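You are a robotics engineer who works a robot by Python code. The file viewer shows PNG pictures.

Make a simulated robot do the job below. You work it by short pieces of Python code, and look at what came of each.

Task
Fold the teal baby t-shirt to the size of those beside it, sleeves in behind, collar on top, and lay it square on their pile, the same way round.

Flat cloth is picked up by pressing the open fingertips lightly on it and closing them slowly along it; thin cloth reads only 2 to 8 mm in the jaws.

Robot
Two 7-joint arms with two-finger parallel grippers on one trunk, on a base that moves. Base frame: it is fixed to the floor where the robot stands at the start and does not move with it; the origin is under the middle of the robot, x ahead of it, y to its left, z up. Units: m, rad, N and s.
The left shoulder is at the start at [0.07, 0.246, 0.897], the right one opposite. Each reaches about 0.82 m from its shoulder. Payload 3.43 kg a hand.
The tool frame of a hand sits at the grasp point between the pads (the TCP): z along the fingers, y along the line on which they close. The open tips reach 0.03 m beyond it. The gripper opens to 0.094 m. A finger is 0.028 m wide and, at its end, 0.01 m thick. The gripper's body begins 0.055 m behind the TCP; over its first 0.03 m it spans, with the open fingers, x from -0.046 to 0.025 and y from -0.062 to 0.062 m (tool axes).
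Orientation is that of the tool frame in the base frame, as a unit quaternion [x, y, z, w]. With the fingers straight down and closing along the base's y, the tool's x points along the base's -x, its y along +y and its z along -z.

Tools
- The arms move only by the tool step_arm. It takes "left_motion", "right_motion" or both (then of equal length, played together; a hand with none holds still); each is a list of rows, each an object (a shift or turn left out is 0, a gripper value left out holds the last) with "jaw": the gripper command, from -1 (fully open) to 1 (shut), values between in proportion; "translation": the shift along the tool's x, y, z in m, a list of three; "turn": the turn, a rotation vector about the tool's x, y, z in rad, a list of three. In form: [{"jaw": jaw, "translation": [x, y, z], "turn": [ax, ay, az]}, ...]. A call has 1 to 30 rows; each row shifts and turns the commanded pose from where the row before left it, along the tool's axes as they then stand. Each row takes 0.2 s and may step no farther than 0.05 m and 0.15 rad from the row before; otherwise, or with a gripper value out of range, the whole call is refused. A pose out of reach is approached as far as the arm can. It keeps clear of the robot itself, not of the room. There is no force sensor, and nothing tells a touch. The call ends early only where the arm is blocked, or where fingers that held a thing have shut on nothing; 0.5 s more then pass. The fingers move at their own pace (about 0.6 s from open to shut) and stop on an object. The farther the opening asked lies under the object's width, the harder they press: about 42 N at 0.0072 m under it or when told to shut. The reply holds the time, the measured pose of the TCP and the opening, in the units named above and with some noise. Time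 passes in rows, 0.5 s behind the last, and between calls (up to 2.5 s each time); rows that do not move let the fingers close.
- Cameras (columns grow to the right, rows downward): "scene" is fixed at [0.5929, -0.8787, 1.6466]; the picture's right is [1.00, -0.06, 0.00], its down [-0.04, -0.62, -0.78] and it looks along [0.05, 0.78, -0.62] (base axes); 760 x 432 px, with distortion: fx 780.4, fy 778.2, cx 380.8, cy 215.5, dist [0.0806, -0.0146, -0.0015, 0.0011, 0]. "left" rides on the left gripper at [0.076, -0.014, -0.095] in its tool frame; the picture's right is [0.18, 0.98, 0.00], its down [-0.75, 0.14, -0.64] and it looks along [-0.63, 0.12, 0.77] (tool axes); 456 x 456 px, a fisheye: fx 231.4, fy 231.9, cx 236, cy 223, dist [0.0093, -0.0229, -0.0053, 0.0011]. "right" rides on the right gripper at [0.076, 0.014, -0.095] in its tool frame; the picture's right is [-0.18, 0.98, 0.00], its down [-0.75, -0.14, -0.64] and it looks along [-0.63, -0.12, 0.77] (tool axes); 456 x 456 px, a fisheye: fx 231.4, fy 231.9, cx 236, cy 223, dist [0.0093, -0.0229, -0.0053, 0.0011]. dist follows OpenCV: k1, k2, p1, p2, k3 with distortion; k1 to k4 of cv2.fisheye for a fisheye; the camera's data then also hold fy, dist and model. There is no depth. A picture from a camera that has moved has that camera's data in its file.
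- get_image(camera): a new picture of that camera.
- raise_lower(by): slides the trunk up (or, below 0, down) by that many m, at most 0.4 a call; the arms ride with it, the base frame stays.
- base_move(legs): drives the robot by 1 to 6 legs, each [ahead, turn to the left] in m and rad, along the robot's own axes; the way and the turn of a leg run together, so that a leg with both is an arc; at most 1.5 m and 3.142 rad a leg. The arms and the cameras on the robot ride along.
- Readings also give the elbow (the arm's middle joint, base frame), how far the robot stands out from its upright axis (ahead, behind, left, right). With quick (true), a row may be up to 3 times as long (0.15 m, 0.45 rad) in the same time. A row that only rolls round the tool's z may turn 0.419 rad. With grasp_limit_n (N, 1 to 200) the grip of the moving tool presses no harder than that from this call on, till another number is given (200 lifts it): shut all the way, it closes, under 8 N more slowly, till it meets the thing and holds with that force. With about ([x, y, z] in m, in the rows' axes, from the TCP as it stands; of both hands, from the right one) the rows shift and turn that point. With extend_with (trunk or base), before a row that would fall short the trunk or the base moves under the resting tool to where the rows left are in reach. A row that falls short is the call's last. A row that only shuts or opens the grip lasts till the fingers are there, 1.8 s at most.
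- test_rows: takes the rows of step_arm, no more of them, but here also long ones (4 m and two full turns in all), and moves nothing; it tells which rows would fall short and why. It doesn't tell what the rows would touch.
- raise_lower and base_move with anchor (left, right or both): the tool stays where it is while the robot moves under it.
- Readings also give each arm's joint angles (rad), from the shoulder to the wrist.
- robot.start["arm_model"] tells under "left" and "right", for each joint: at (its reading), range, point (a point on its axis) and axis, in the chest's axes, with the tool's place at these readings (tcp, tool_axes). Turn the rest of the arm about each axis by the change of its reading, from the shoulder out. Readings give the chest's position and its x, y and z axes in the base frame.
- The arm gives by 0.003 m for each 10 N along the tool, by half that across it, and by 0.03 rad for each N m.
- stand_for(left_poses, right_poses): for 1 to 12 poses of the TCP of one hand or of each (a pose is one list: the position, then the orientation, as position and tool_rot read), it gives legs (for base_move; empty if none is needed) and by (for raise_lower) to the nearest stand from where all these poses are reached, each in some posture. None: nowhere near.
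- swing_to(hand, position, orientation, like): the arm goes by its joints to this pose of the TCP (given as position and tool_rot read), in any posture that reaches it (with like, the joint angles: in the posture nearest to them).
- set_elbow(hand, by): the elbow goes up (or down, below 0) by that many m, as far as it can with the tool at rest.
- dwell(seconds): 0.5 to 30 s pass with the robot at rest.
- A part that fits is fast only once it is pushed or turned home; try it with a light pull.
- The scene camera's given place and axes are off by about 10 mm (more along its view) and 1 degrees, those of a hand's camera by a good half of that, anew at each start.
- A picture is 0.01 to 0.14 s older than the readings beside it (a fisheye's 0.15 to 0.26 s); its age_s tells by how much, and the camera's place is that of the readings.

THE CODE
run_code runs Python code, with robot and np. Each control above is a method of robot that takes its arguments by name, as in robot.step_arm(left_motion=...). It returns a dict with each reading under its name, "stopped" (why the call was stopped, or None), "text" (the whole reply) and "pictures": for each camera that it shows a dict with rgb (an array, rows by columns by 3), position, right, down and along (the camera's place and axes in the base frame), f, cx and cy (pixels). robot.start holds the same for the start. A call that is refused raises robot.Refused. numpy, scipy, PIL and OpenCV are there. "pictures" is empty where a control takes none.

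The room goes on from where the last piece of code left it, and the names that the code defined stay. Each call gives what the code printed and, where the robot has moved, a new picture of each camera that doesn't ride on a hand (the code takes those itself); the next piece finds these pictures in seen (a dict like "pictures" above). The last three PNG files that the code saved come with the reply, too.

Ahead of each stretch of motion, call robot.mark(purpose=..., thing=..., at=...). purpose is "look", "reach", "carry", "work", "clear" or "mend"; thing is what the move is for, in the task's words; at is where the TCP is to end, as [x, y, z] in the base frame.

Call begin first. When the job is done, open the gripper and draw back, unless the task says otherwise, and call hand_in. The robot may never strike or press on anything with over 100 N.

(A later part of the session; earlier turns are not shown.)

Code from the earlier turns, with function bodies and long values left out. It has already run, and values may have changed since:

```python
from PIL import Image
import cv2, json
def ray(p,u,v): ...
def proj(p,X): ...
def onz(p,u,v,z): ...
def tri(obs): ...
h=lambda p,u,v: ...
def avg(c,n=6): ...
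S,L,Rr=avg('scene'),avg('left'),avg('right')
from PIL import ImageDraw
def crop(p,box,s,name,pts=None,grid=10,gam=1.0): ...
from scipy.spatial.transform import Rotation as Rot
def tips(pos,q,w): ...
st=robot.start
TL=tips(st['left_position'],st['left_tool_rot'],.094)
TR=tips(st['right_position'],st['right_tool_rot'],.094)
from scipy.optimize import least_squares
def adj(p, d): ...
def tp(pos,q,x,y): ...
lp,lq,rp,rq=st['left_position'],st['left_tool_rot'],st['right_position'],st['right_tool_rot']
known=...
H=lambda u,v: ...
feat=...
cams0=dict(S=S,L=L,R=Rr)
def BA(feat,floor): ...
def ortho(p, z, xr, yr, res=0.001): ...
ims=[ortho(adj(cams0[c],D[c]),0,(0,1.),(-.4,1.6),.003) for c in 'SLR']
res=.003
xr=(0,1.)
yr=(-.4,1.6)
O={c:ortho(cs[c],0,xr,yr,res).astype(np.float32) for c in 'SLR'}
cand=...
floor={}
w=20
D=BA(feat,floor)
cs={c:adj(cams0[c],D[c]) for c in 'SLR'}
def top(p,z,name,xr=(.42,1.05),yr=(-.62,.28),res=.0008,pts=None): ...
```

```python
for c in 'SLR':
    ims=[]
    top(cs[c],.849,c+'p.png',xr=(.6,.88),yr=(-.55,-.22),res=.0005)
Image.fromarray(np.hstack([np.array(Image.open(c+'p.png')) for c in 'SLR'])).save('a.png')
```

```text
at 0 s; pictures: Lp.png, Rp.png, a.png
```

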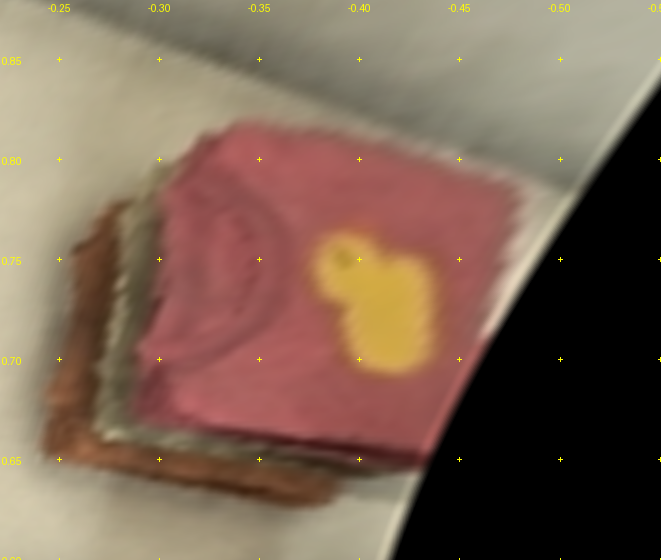

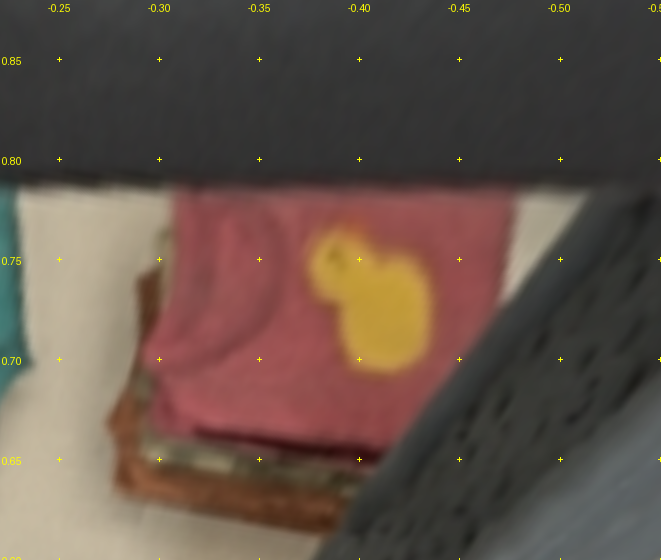

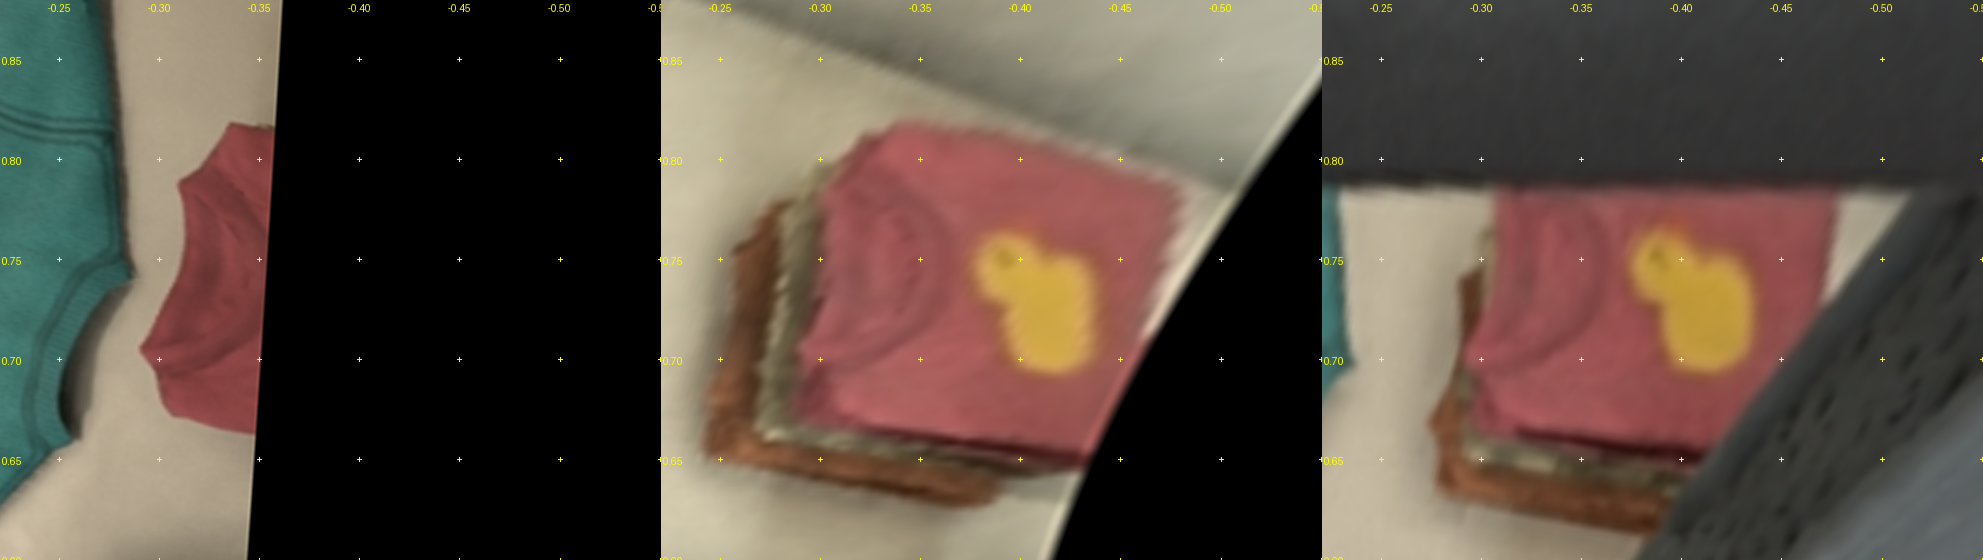

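```python
th=np.radians(-20);av=np.array([np.cos(th),np.sin(th),0]);bv=np.array([-np.sin(th),np.cos(th),0]);zv=np.array([0,0,1.])
def AB(X): X=np.array(X);return np.array([X@av,X@bv,X[2]]).round(4)
def W(A,B,z): return A*av+B*bv+z*zv
s=cs['S']
for n,uv,z in [('near edge',(722,329),.793),('near edge',(470,806),.793),('far edge',(1284,422),.793),('far edge',(1262,860),.793),('wallgap',(1274,860),.793),
  ('hem n',(818,396),.8),('hem f',(1141,446),.8),('sl n top',(620,592),.8),('sl n low',(707,533),.8),('armpit n',(750,558),.8),('sl f top',(1228,720),.8),('sl f low',(1169,622),.8),('armpit f',(1115,632),.8),('col n',(811,739),.8),('col f',(953,770),.8),('sh n',(730,676),.8),('sh f',(1060,755),.8)]:
    print(n,AB(onz(s,*H(*uv),z)))
print('legs',AB(onz(cs['R'],*H(325,180),0)),AB(onz(cs['R'],*H(622,228),0)),AB(onz(cs['L'],*H(492,190),0)),'table right corner',AB(onz(cs['R'],*H(93,266),.793)))
for uv in [(148,478),(115,360),(60,340),(40,780),(50,655)]:
    o,d=ray(s,*H(*uv))
    print(uv,[ (o+d*(y-o[1])/d[1]).round(3) for y in (-.1,0,.1)])
print('base',tri([(cs['L'],*H(470,33)),(cs['R'],*H(583,84))]),tri([(cs['L'],*H(378,24)),(cs['R'],*H(484,90))]))
crop(S,(0,130,200,432),4,'a.png',None,20,.55)
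crop(S,(540,0,760,432),3,'b.png',None,20,.8)
crop(Rr,(0,0,456,456),3,'c.png',None,20,.8)
```

```text
near edge [0.4988 0.4599 0.793 ]
near edge [ 0.4984 -0.084   0.793 ]
far edge [0.9879 0.4602 0.793 ]
far edge [0.9891 0.0161 0.793 ]
wallgap [0.9961 0.0183 0.793 ]
hem n [0.6093 0.3809 0.8   ]
hem f [0.8782 0.3887 0.8   ]
sl n top [0.5276 0.1167 0.8   ]
sl n low [0.5701 0.1942 0.8   ]
armpit n [0.6097 0.177  0.8   ]
sl f top [0.9621 0.1173 0.8   ]
sl f low [0.917  0.1973 0.8   ]
armpit f [0.8813 0.1768 0.8   ]
col n [0.698  0.0233 0.8   ]
col f [0.7937 0.0245 0.8   ]
sh n [0.6296 0.0612 0.8   ]
sh f [0.8589 0.0563 0.8   ]
legs [ 0.5396 -0.3689  0.    ] [0.536  0.4087 0.    ] [0.5246 0.4082 0.    ] table right corner [ 0.499  -0.4298  0.793 ]
(148, 478) [array([ 0.244, -0.1  ,  0.958]), array([0.199, 0.   , 0.872]), array([0.155, 0.1  , 0.786])]
(115, 360) [array([ 0.249, -0.1  ,  1.053]), array([0.205, 0.   , 0.979]), array([0.161, 0.1  , 0.906])]
(60, 340) [array([ 0.222, -0.1  ,  1.069]), array([0.174, 0.   , 0.998]), array([0.127, 0.1  , 0.926])]
(40, 780) [array([ 0.092, -0.1  ,  0.662]), array([0.028, 0.   , 0.538]), array([-0.036,  0.1  ,  0.415])]
(50, 655) [array([ 0.138, -0.1  ,  0.798]), array([0.08 , 0.   , 0.692]), array([0.021, 0.1  , 0.585])]
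base (array([0.26526448, 0.08572768, 0.20532933]), [0.0058, 0.0058]) (array([ 0.25371842, -0.10893245,  0.14774838]), [0.0041, 0.0041])
at 0 s; pictures: a.png, b.png, c.png
```

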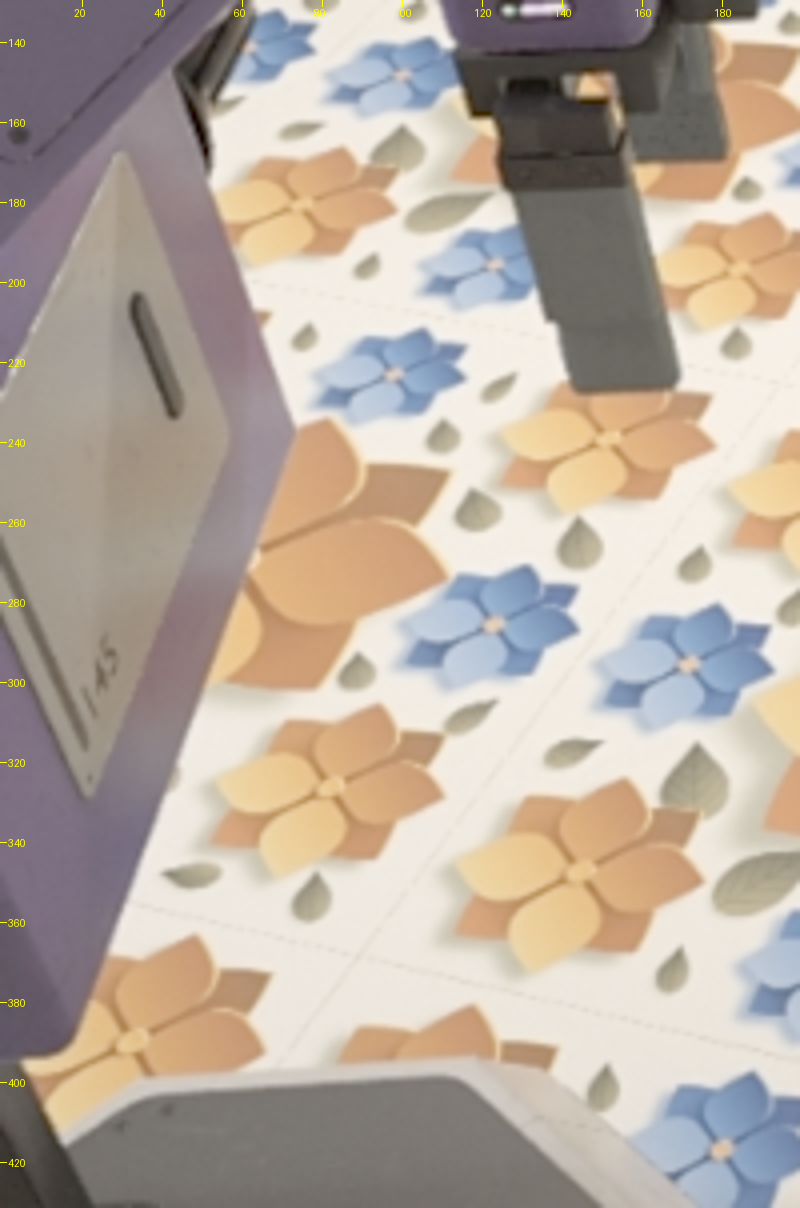

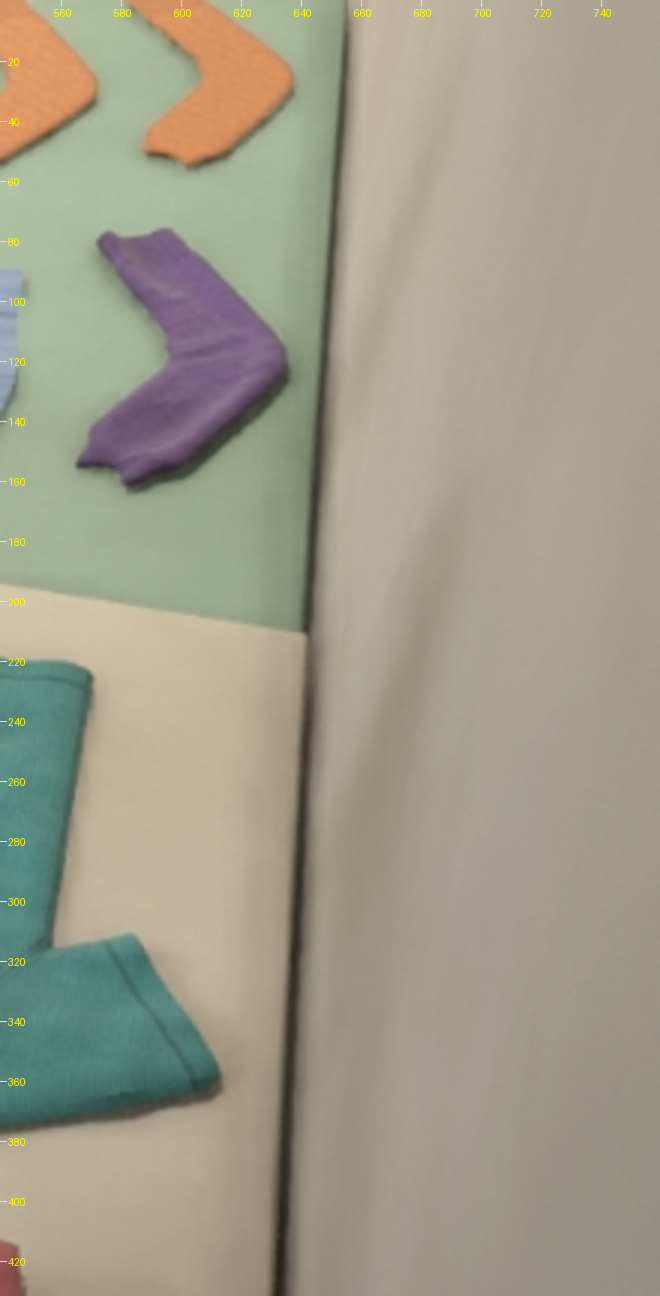

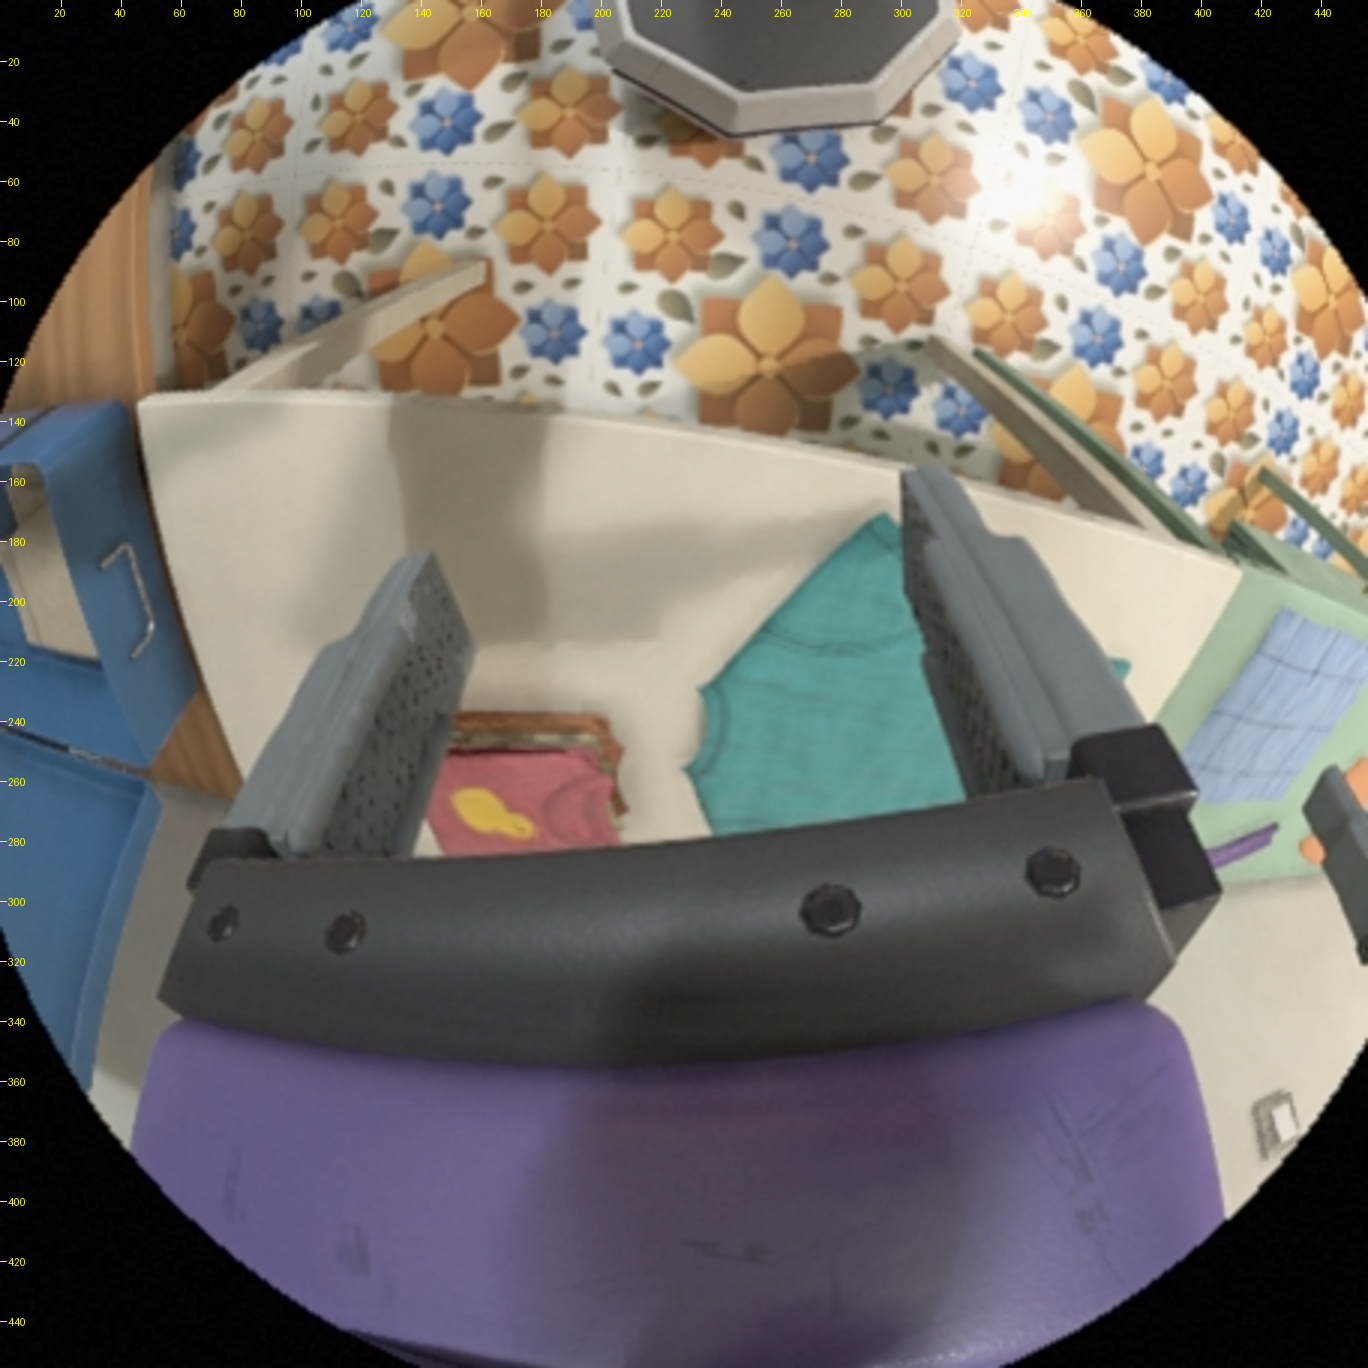

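```python
AM=robot.start['arm_model']
def fk(side,q):
    m=AM[side];R=np.eye(3);t=np.zeros(3);pts=[];axs=[]
    for i in range(7):
        p=R@np.array(m['point'][i])+t;a=R@np.array(m['axis'][i]);a/=np.linalg.norm(a);pts.append(p);axs.append(a)
        Ri=Rot.from_rotvec(a*(q[i]-m['at'][i])).as_matrix();R=Ri@R;t=Ri@(t-p)+p
    return R@np.array(m['tcp'])+t,R@np.array(m['tool_axes']).T,np.array(pts),np.array(axs)
def ori(camdir_deg,lean_deg=0,leandir_deg=0):
    # camera side (tool x) points to camdir (deg from +A toward +B); then the hand's top leans toward leandir
    c=np.radians(camdir_deg);x=np.cos(c)*av+np.sin(c)*bv;z=-zv;y=np.cross(z,x)
    l=np.radians(leandir_deg);d=np.cos(l)*av+np.sin(l)*bv
    return Rot.from_rotvec(np.cross(zv,d)*np.radians(lean_deg))*Rot.from_matrix(np.stack([x,y,z],1))
def tcp(tip,R): return tip-R.apply([0,0,.03])
def ik(side,stand,pos,R,q0):
    A,B,hd,z=stand;Rc=Rot.from_euler('z',th+np.radians(hd)).as_matrix();c=W(A,B,z)
    p=Rc.T@(pos-c);Rt=Rc.T@R.as_matrix();rg=np.array(AM[side]['range']);mid=rg.mean(1);hw=(rg[:,1]-rg[:,0])/2
    def f(q):
        t,Rq,pts,_=fk(side,q)
        return np.r_[(t-p)*100,Rot.from_matrix(Rq@Rt.T).as_rotvec()*20,.03*(q-q0),.1*((q-mid)/hw)**5]
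    s=least_squares(f,np.clip(q0,rg[:,0]+.031,rg[:,1]-.031),bounds=(rg[:,0]+.03,rg[:,1]-.03))
    return s.x,np.linalg.norm(s.fun[:3])/100,np.linalg.norm(s.fun[3:6])/20,fk(side,s.x)[2][3]
def follow(side,stand,poses,q=None):
    q=np.array(AM[side]['at']) if q is None else q
    A,B,hd,z=stand;Rc=Rot.from_euler('z',th+np.radians(hd)).as_matrix();c=W(A,B,z)
    t,R,_,_=fk(side,q);p0=Rc@t+c;R0=Rot.from_matrix(Rc@R)
    for n,tip,R1 in poses:
        p1=tcp(W(*tip),R1);dv=(R1*R0.inv()).as_rotvec();worst=0
        for s in np.linspace(0,1,9)[1:]:
            q,e,er,el=ik(side,stand,p0+(p1-p0)*s,Rot.from_rotvec(dv*s)*R0,q);worst=max(worst,e)
        print(side,n,q.round(2),'err %.3f %.3f worst %.3f'%(e,er,worst),'elbow',el.round(2));p0,R0=p1,R1
    return q
zt=.793
for stand in [(.25,.17,0,1.12),(.25,.17,0,1.2)]:
    print(stand)
    follow('left',stand,[('near',(.62,.36,zt),ori(90)),('pull',(.58,.36,zt+.01),ori(90)),('end',(.68,.36,zt+.01),ori(90,30,0)),('far',(.83,.36,zt),ori(90)),('farend',(.73,.36,zt+.01),ori(90,40,180))])
    follow('right',stand,[('near',(.56,.15,zt),ori(-119)),('pull',(.52,.15,zt+.01),ori(-119)),('end',(.74,.15,zt+.01),ori(-61,30,29)),('far',(.89,.15,zt),ori(-61)),('farend',(.67,.15,zt+.01),ori(-119,40,151))])
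```

```text
(0.25, 0.17, 0, 1.12)
left near [ 1.73  1.01  1.05  2.26 -1.34 -1.44  0.1 ] err 0.000 0.000 worst 0.000 elbow [0.25 0.48 0.01]
left pull [ 1.83  1.06  0.96  2.4  -1.37 -1.44  0.19] err 0.000 0.000 worst 0.000 elbow [0.23 0.49 0.02]
left end [ 1.78  0.59  0.92  1.54 -0.44 -1.72 -0.34] err 0.000 0.000 worst 0.000 elbow [0.32 0.39 0.03]
left far [ 1.8   0.49  0.89  1.35 -0.86 -1.27 -0.52] err 0.000 0.000 worst 0.000 elbow [0.33 0.36 0.04]
left farend [ 1.76  0.96  0.85  2.3  -2.32 -1.28  0.55] err 0.000 0.000 worst 0.000 elbow [0.26 0.47 0.02]
right near [ 1.67  0.39  1.15  2.17 -1.3  -1.43  1.13] err 0.000 0.000 worst 0.000 elbow [ 0.35 -0.33  0.02]
right pull [ 1.75  0.34  1.13  2.28 -1.31 -1.38  1.26] err 0.000 0.000 worst 0.000 elbow [ 0.35 -0.32  0.04]
right end [ 1.51 -0.11  1.16  0.77 -0.38 -2.17 -0.48] err 0.000 0.000 worst 0.000 elbow [ 0.35 -0.19 -0.03]
right far [ 1.42 -0.15  1.45  0.43 -1.04 -1.66 -1.  ] err 0.000 0.000 worst 0.000 elbow [ 0.35 -0.18 -0.05]
right farend [ 1.71  0.04  1.04  1.95 -1.46 -1.93  1.58] err 0.000 0.000 worst 0.000 elbow [ 0.36 -0.23  0.02]
(0.25, 0.17, 0, 1.2)
left near [ 1.56  0.92  0.98  2.12 -1.57 -1.26  0.08] err 0.000 0.000 worst 0.000 elbow [ 0.27  0.46 -0.02]
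left pull [ 1.62  0.96  0.9   2.27 -1.63 -1.27  0.19] err 0.000 0.000 worst 0.000 elbow [ 0.26  0.47 -0.01]
left end [ 1.55  0.54  0.98  1.4  -0.6  -1.63 -0.41] err 0.000 0.000 worst 0.000 elbow [ 0.33  0.38 -0.02]
left far [ 1.58  0.45  0.95  1.22 -1.   -1.18 -0.56] err 0.000 0.000 worst 0.000 elbow [ 0.34  0.35 -0.01]
left farend [ 1.55  0.85  0.83  2.13 -2.55 -1.21  0.68] err 0.000 0.000 worst 0.000 elbow [ 0.28  0.45 -0.02]
right near [ 1.49  0.34  1.06  2.04 -1.53 -1.34  1.11] err 0.000 0.000 worst 0.000 elbow [ 0.35 -0.32 -0.04]
right pull [ 1.5   0.32  1.05  2.15 -1.56 -1.38  1.26] err 0.000 0.000 worst 0.000 elbow [ 0.35 -0.31 -0.04]
right end [ 1.25 -0.24  1.35  0.43 -0.72 -2.16 -0.62] err 0.000 0.000 worst 0.000 elbow [ 0.33 -0.15 -0.09]
right far [ 1.25 -0.26  1.61  0.19 -1.32 -1.48 -1.18] err 0.008 0.036 worst 0.008 elbow [ 0.33 -0.14 -0.09]
right farend [ 1.41  0.05  1.02  1.8  -1.7  -1.97  1.56] err 0.000 0.000 worst 0.000 elbow [ 0.35 -0.24 -0.06]
at 0 s; pictures: none, as the robot has not moved
```

```python
stand=(.26,.085,16.5,1.12)
follow('left',stand,[('near',(.62,.36,zt),ori(90)),('pull',(.58,.36,zt+.01),ori(90)),('end',(.68,.36,zt+.01),ori(90,30,0)),('far',(.83,.36,zt),ori(90)),('farend',(.73,.36,zt+.01),ori(90,40,180))])
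follow('right',stand,[('near',(.56,.15,zt),ori(-119)),('pull',(.52,.15,zt+.01),ori(-119)),('end',(.74,.15,zt+.01),ori(-61,30,29)),('far',(.89,.15,zt),ori(-61)),('farend',(.67,.15,zt+.01),ori(-119,40,151))])
robot.mark(purpose='reach',thing='teal baby t-shirt',at=list(map(float,W(.56,.15,.83))))
r=robot.raise_lower(by=.22,anchor='both');print(r['text'])
r=robot.base_move(legs=[[.275,-.06]]);print(r['text'])
last=r
def cam(c,n=4): return adj(avg(c,n),D[c[0].upper()])
def topAB(p,z,name,Ar=(.48,1.0),Br=(-.28,.46),res=.0007,pts=None,gam=1.):
    # picture: up = +A, left = +B
    As=np.arange(Ar[1],Ar[0],-res);Bs=np.arange(Br[1],Br[0],-res);Bg,Ag=np.meshgrid(Bs,As)
    X=Ag.reshape(-1,1)*av+Bg.reshape(-1,1)*bv+z*zv;uv=proj(p,X).astype(np.float32)
    a=cv2.remap(p['rgb'],uv[:,0].reshape(Ag.shape),uv[:,1].reshape(Ag.shape),cv2.INTER_CUBIC)
    if gam!=1:a=(255*(a/255.)**gam).astype(np.uint8)
    im=Image.fromarray(a);d=ImageDraw.Draw(im)
    for x in np.arange(np.ceil(Ar[0]*20)/20,Ar[1],.05):
        v=(Ar[1]-x)/res;d.text((2,v-5),'%.2f'%x,fill='yellow')
        for y in np.arange(np.ceil(Br[0]*20)/20,Br[1],.05):
            u=(Br[1]-y)/res;d.line([u-2,v,u+2,v],fill='yellow');d.line([u,v-2,u,v+2],fill='yellow')
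    for y in np.arange(np.ceil(Br[0]*20)/20,Br[1],.05):d.text(((Br[1]-y)/res-12,2),'%.2f'%y,fill='yellow')
    if name: im.save(name)
    return im
S1,L1,R1=cam('scene'),cam('left'),cam('right')
topAB(L1,.8,'a.png');topAB(R1,.85,'b.png');
Image.fromarray(np.hstack([L1['rgb'],R1['rgb']])).resize((1824,912),Image.BICUBIC).save('c.png')
```

```text
left near [ 1.71  0.83  1.1   2.04 -1.25 -1.42 -0.24] err 0.000 0.000 worst 0.000 elbow [0.29 0.44 0.02]
left pull [ 1.82  0.91  1.    2.2  -1.27 -1.4  -0.19] err 0.000 0.000 worst 0.000 elbow [0.27 0.46 0.03]
left end [ 1.74  0.26  0.87  1.21 -0.31 -1.84 -0.58] err 0.000 0.000 worst 0.000 elbow [0.35 0.3  0.03]
left far [ 1.63  0.19  1.05  0.94 -0.8  -1.43 -0.78] err 0.000 0.000 worst 0.000 elbow [0.36 0.28 0.  ]
left farend [ 1.6   0.87  1.07  2.1  -2.29 -1.03  0.11] err 0.000 0.000 worst 0.000 elbow [ 0.28  0.45 -0.01]
right near [ 1.69  0.39  1.13  2.18 -1.31 -1.4   1.42] err 0.000 0.000 worst 0.000 elbow [ 0.35 -0.33  0.02]
right pull [ 1.75  0.3   1.13  2.26 -1.3  -1.38  1.56] err 0.000 0.000 worst 0.000 elbow [ 0.35 -0.31  0.04]
right end [ 1.61  0.15  1.07  1.08 -0.35 -1.95 -0.36] err 0.000 0.000 worst 0.000 elbow [ 0.36 -0.27 -0.  ]
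right far [ 1.62  0.25  1.09  0.99 -0.84 -1.44 -0.7 ] err 0.000 0.000 worst 0.000 elbow [ 0.36 -0.29  0.  ]
right farend [ 1.78  0.01  0.99  1.92 -1.25 -1.94  1.79] err 0.000 0.000 worst 0.000 elbow [ 0.36 -0.23  0.04]
time_s: 3.8
left_position: [0.5368, 0.1336, 1.0994]
left_tool_rot: [0.002, 1.0, 0.001, 0.003]
left_width: 0.0941
left_joint angles: [2.651, 0.068, 0.396, 1.438, 0.185, -1.51, 0.838]
left_elbow: [0.231, 0.254, 1.36]
right_position: [0.3886, -0.1709, 1.1071]
right_tool_rot: [-0.001, 1.0, 0.001, 0.001]
right_width: 0.0941
right_joint angles: [2.395, 0.901, 1.237, 2.063, -0.321, -2.004, 1.758]
right_elbow: [0.214, -0.456, 1.259]
trunk travel left (down, up): [-0.697, 0.143]
robot x, y, heading: [-0.0014, -0.0042, -0.001]
stands out: [0.6, 0.27, 0.32, 0.53]
chest position: [0.0001, -0.0001, 1.117]
chest axes: [[1.0, 0.0, -0.0001], [0.0, 1.0, 0.0001], [0.0001, -0.0001, 1.0]]
time_s: 6.4
left_position: [0.8202, 0.088, 1.1003]
left_tool_rot: [0.036, 0.999, 0.001, 0.004]
left_width: 0.0941
left_joint angles: [2.651, 0.068, 0.396, 1.438, 0.187, -1.511, 0.838]
left_elbow: [0.523, 0.229, 1.36]
right_position: [0.6512, -0.206, 1.1082]
right_tool_rot: [0.032, 0.999, 0.001, 0.001]
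right_width: 0.0941
right_joint angles: [2.396, 0.901, 1.237, 2.063, -0.316, -2.007, 1.759]
right_elbow: [0.459, -0.478, 1.259]
trunk travel left (down, up): [-0.697, 0.143]
robot x, y, heading: [0.2719, -0.0083, -0.068]
stands out: [0.6, 0.27, 0.32, 0.53]
chest position: [0.2757, -0.0092, 1.1169]
chest axes: [[0.9977, -0.0676, 0.0007], [0.0676, 0.9977, 0.0001], [-0.0007, -0.0001, 1.0]]
at 6 s; pictures: scene, a.png, b.png, c.png
```

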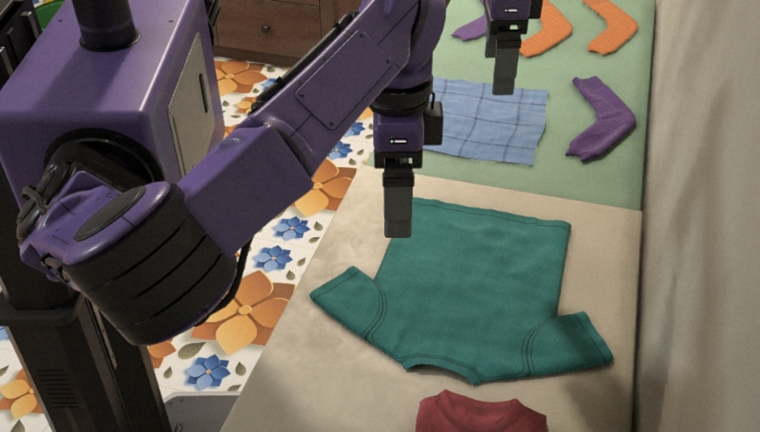

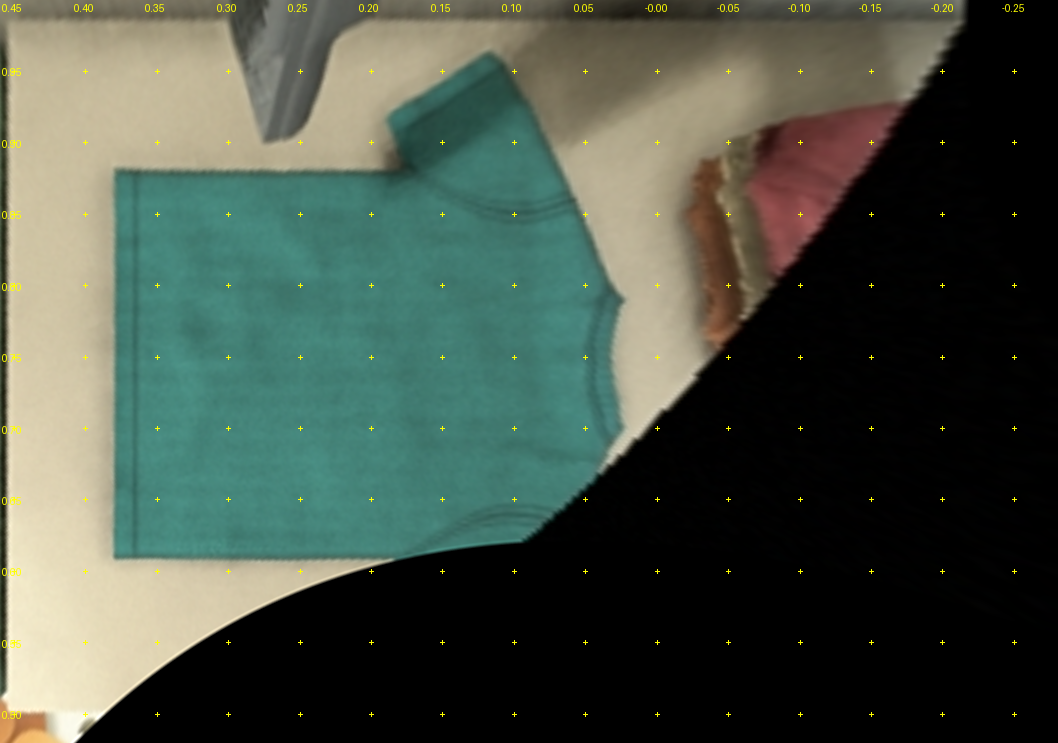

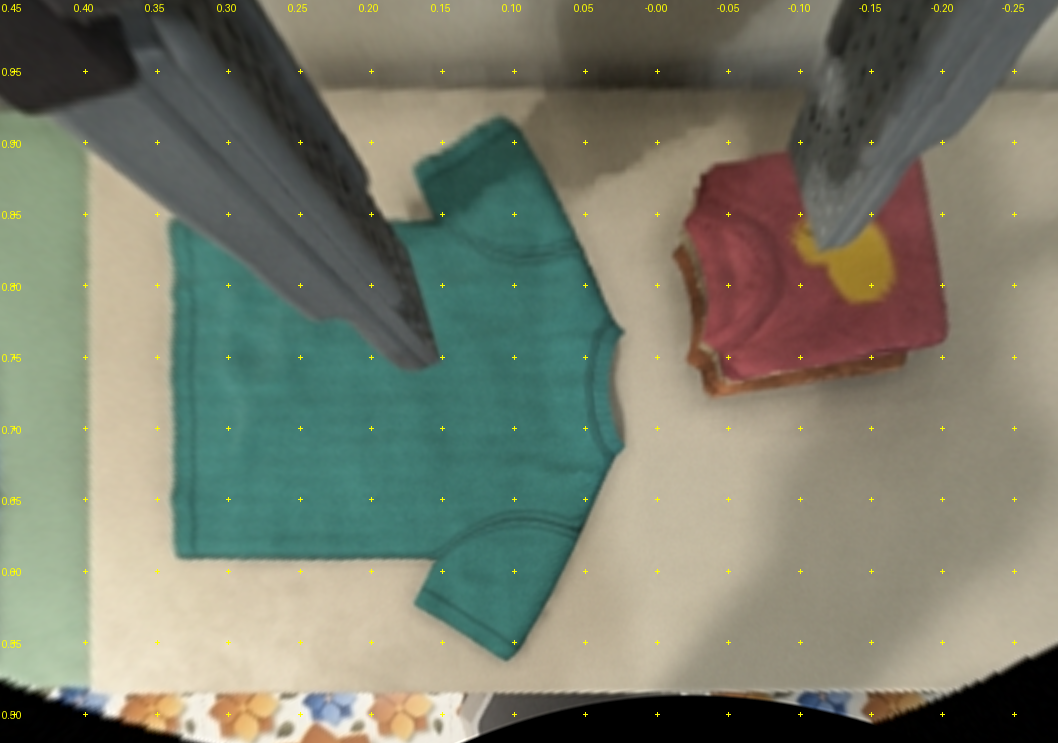

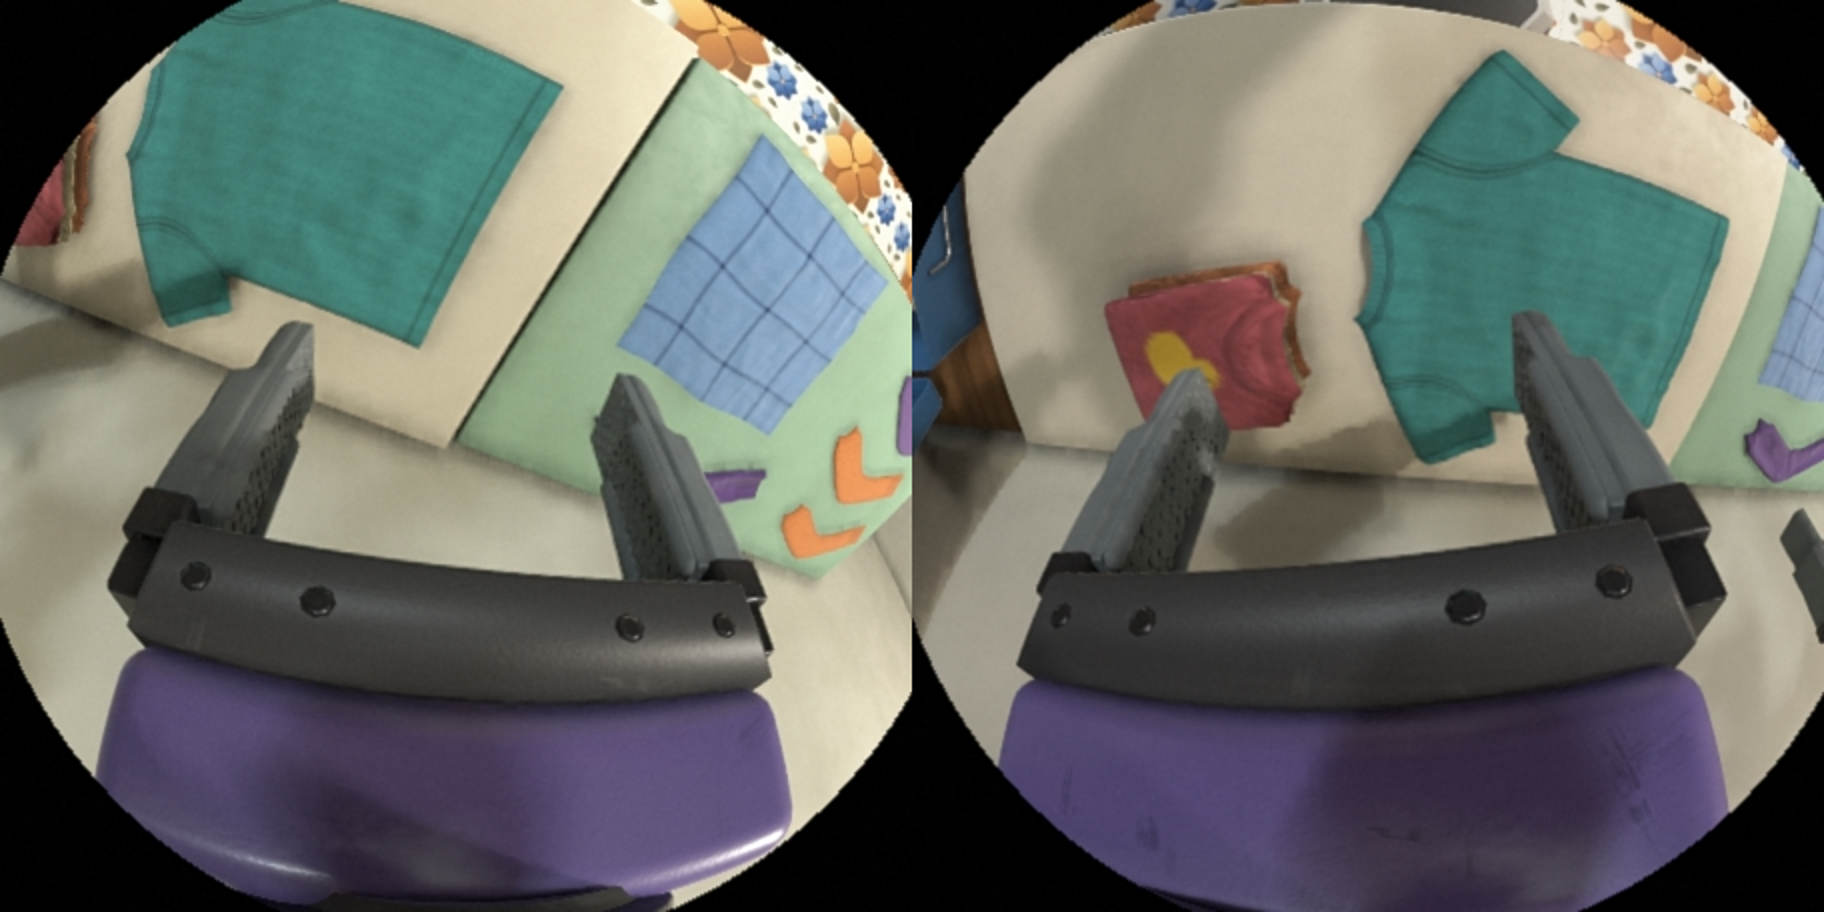

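```python
cmd={s:[np.array(last[s+'_position']),Rot.from_quat(last[s+'_tool_rot']),.094] for s in('left','right')}
def tipof(s):
    p,R,w=cmd[s];return p+R.apply([0,0,.03])
def mkrows(s,path):
    p,R,w=cmd[s];rows=[]
    for tip,R1,w1 in path:
        p1=tcp(tip,R1)
        rows.append(dict(jaw=float(np.clip(1-w1/.047,-1,1)),translation=R.inv().apply(p1-p).tolist(),turn=(R.inv()*R1).as_rotvec().tolist()));p,R,w=p1,R1,w1
    return rows,[p,R,w]
def report(r):
    print('t',r['time_s'],'stopped',r['stopped'])
    for s in('left','right'):
        R=Rot.from_quat(r[s+'_tool_rot']);tip=np.array(r[s+'_position'])+R.apply([0,0,.03])
        print(s,'tip',AB(tip),'err mm',(AB(tip-tipof(s))*1000).round(1),'rot err %.3f'%(R*cmd[s][1].inv()).magnitude(),'w',r[s+'_width'],'q',np.round(r[s+'_joint angles'],2),'elbow',AB(r[s+'_elbow']).round(2))
def go(left=None,right=None,test=False,**kw):
    global last
    a={};e={}
    for s,pth in(('left',left),('right',right)):
        if pth: a[s+'_motion'],e[s]=mkrows(s,pth)
    if test:
        print('max step',max(np.linalg.norm(x['translation']) for m in a.values() for x in m),max(np.linalg.norm(x['turn']) for m in a.values() for x in m),[len(m) for m in a.values()])
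        r=robot.test_rows(**a);print(r['text']);return r
    r=robot.step_arm(**a,**kw);cmd.update(e);last=r;report(r);return r
def ease(n): 
    t=np.arange(1,n+1)/n;return .6*(.5-.5*np.cos(np.pi*t))+.4*t
def seg(a,b,n,e=True,bow=None):
    # a,b: (tip,R,w)
    dv=(b[1]*a[1].inv()).as_rotvec();ts=ease(n) if e else np.arange(1,n+1)/n
    return [(a[0]+(b[0]-a[0])*t+(0 if bow is None else bow*4*t*(1-t)),Rot.from_rotvec(dv*t)*a[1],a[2]+(b[2]-a[2])*t) for t in ts]
def now(s): return (tipof(s),cmd[s][1],cmd[s][2])
# refine heights with the two hand views
for n,o in {'hem n':[(L1,*H(563,87)),(R1,*H(1729-912,219)),(cs['S'],*H(818,396)),(cs['L'],226,187.5)],
 'hem f':[(L1,*H(419,348)),(cs['L'],177.5,263.7),(cs['S'],*H(1141,446))],
 'table corner':[(L1,*H(695,58)),(cs['L'],289.5,162),(cs['S'],*H(722,329))],
 'sl top':[(R1,*H(1503-912,50)),(cs['R'],294,170.3),(cs['L'],*H(238,189))],
 'sl low':[(R1,*H(1579-912,120)),(cs['L'],*H(290,262)),(cs['S'],*H(707,533))],
 'col f':[(R1,*H(1355-912,320)),(L1,*H(127,154)),(cs['S'],474.5,385.3)]}.items():
    X,e=tri(o);print(n,AB(X),e)
Rl=ori(90,5,180);Rr_=ori(-119,5,151)
sd=np.cos(np.radians(151))*av+np.sin(np.radians(151))*bv
gl=W(.6095+.011,.361,zt);gr=W(.549,.152,zt)-sd*.011
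pl=seg(now('left'),(gl+zv*.035,Rl,.030),18,bow=zv*.03);pr=seg(now('right'),(gr+zv*.035,Rr_,.030),18,bow=zv*.03)
r=go(pl,pr,test=True)
```

```text
hem n [0.6095 0.38   0.8002] [0.0008, 0.0005, 0.0004, 0.0015]
hem f [0.8776 0.379  0.8063] [0.0005, 0.0018, 0.0013]
table corner [0.5029 0.4614 0.7875] [0.0067, 0.0029, 0.0061]
sl top [0.5281 0.1164 0.7997] [0.0005, 0.0007, 0.0003]
sl low [0.5723 0.1903 0.8031] [0.0014, 0.0005, 0.0012]
col f [0.7915 0.0242 0.7985] [0.0011, 0.0011, 0.0001]
max step 0.02375603353678277 0.13740043035678723 [18, 18]
every row is in reach
at 6 s; pictures: scene
```

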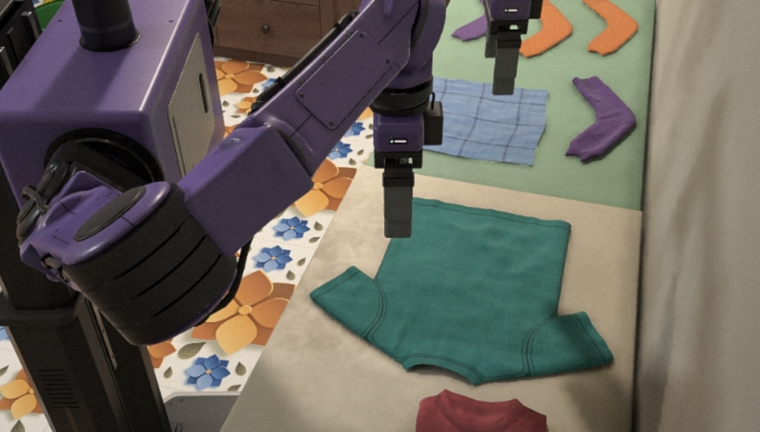

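```python
robot.mark(purpose='reach',thing='teal baby t-shirt: near hem corner and near sleeve',at=tcp(gr,Rr_).tolist())
r=go(pl,pr)
def hands(name='c.png',n=3):
    global Lc,Rc
    Lc,Rc=cam('left',n),cam('right',n)
    Image.fromarray(np.hstack([Lc['rgb'],Rc['rgb']])).resize((1824,912),Image.BICUBIC).save(name)
hands()
topAB(Lc,.8,'a.png',Ar=(.52,.75),Br=(.1,.47),res=.0004);topAB(Rc,.8,'b.png',Ar=(.48,.72),Br=(.03,.4),res=.0004)
```

```text
t 10.5 stopped None
left tip [0.6209 0.3604 0.8275] err mm [ 0.4 -0.6 -0.5] rot err 0.006 w 0.03 q [ 2.38  0.46  0.48  2.16 -1.03 -0.77 -0.49] elbow [0.42 0.51 1.29]
right tip [0.5592 0.1464 0.827 ] err mm [ 0.5 -0.2 -1. ] rot err 0.004 w 0.03 q [ 1.78  0.35  1.2   2.24 -1.19 -1.54  1.54] elbow [ 0.69 -0.12  1.16]
at 11 s; pictures: scene, c.png, a.png, b.png
```

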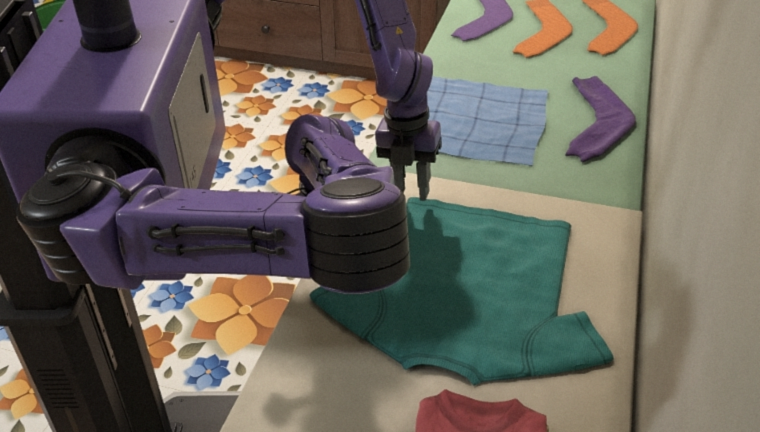

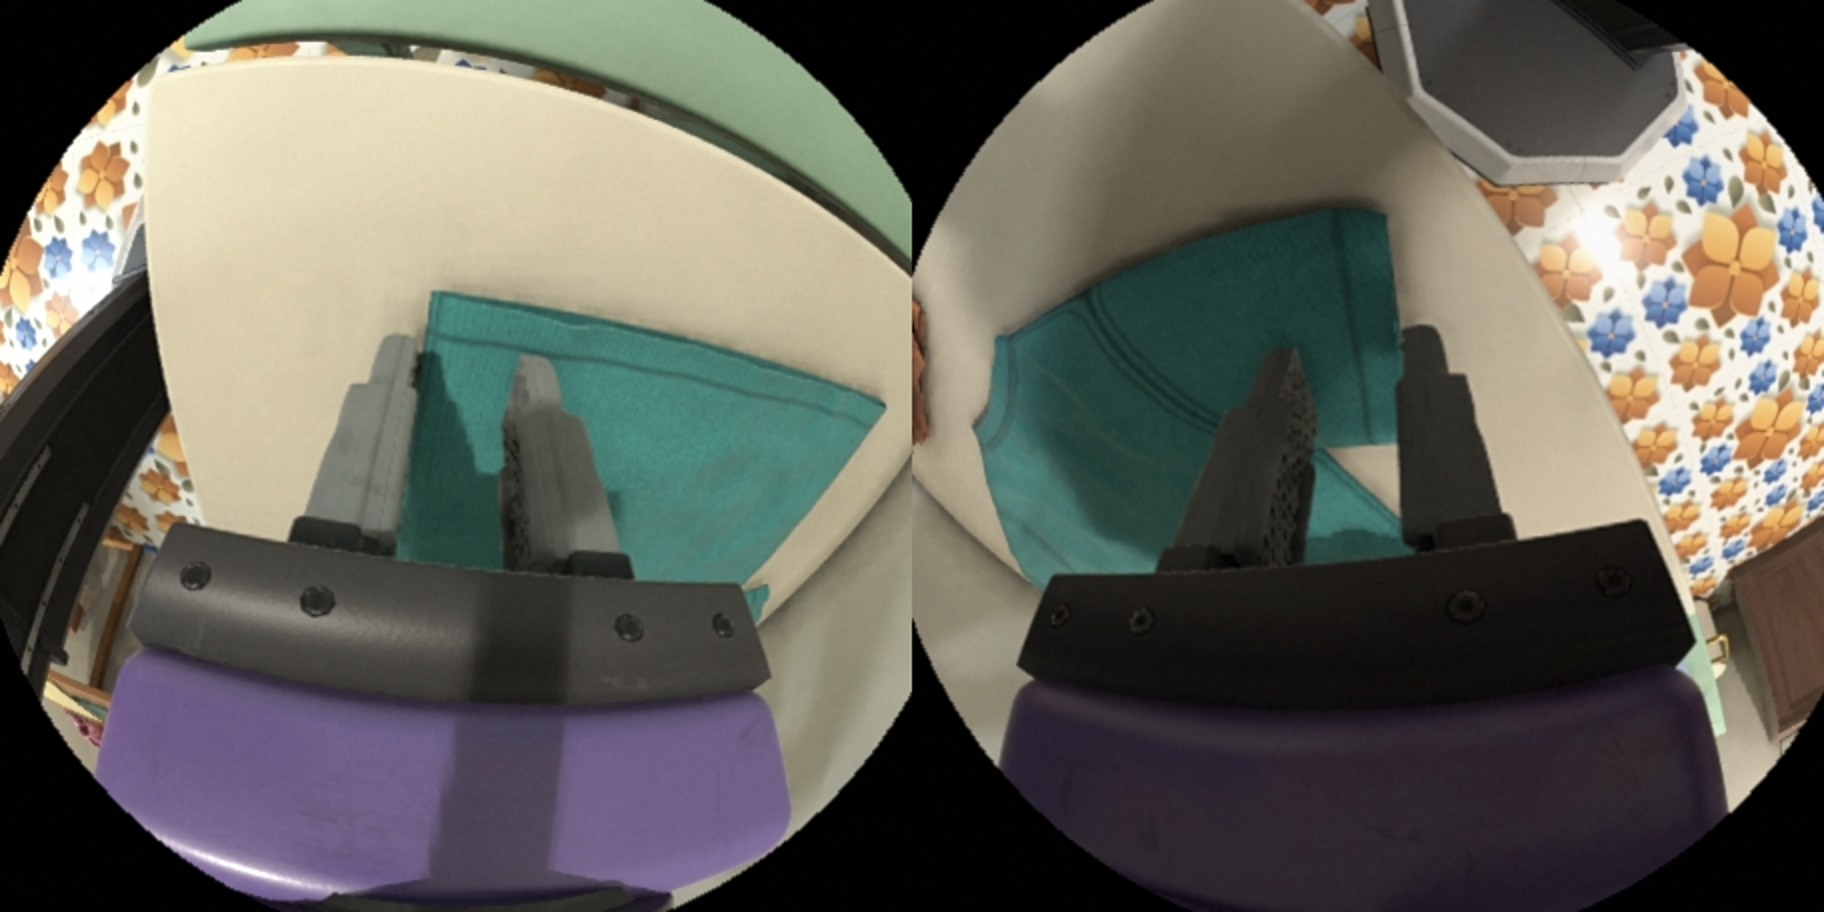

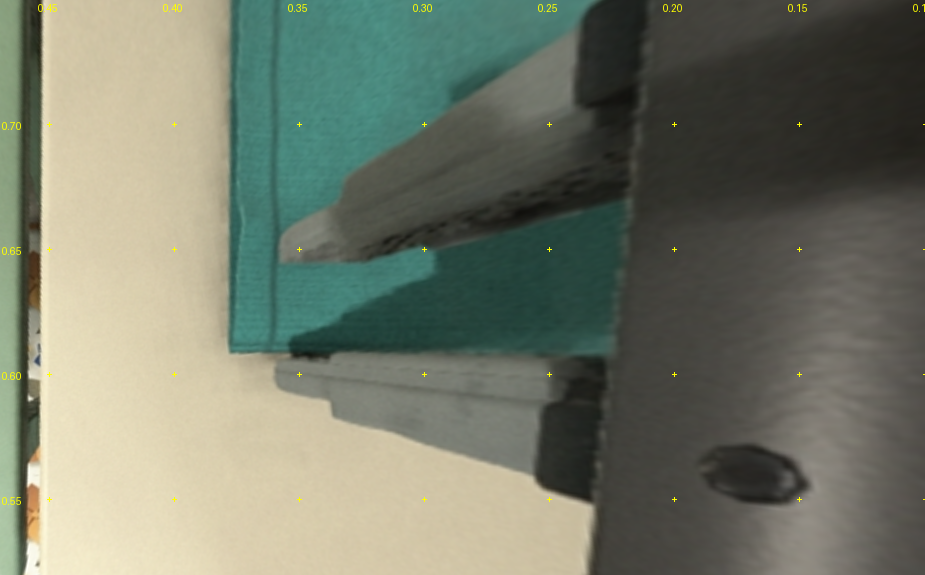

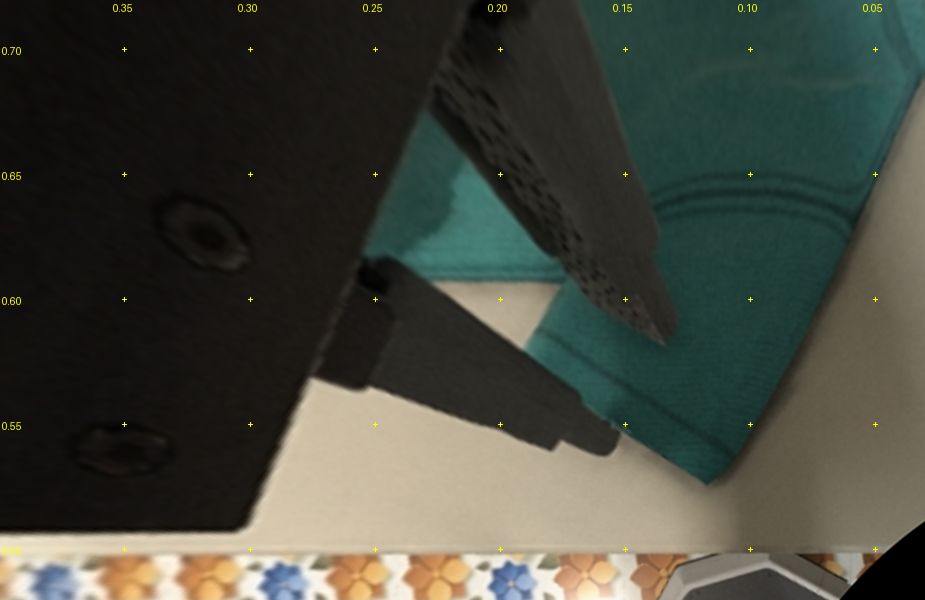

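```python
gl=W(.620,.359,.7965);gr=W(.549,.152,.7965)-sd*.0105
r=go(seg(now('left'),(gl,Rl,.03),4),seg(now('right'),(gr,Rr_,.03),4))
hands()
```

```text
t 11.7 stopped None
left tip [0.6206 0.3593 0.8018] err mm [0.6 0.3 5.3] rot err 0.003 w 0.0296 q [ 2.31  0.4   0.45  2.13 -1.11 -0.7  -0.45] elbow [0.44 0.5  1.28]
right tip [0.5588 0.1469 0.802 ] err mm [ 0.6 -0.   5.5] rot err 0.004 w 0.0296 q [ 1.73  0.33  1.15  2.21 -1.28 -1.49  1.53] elbow [ 0.69 -0.12  1.15]
at 12 s; pictures: scene, c.png
```

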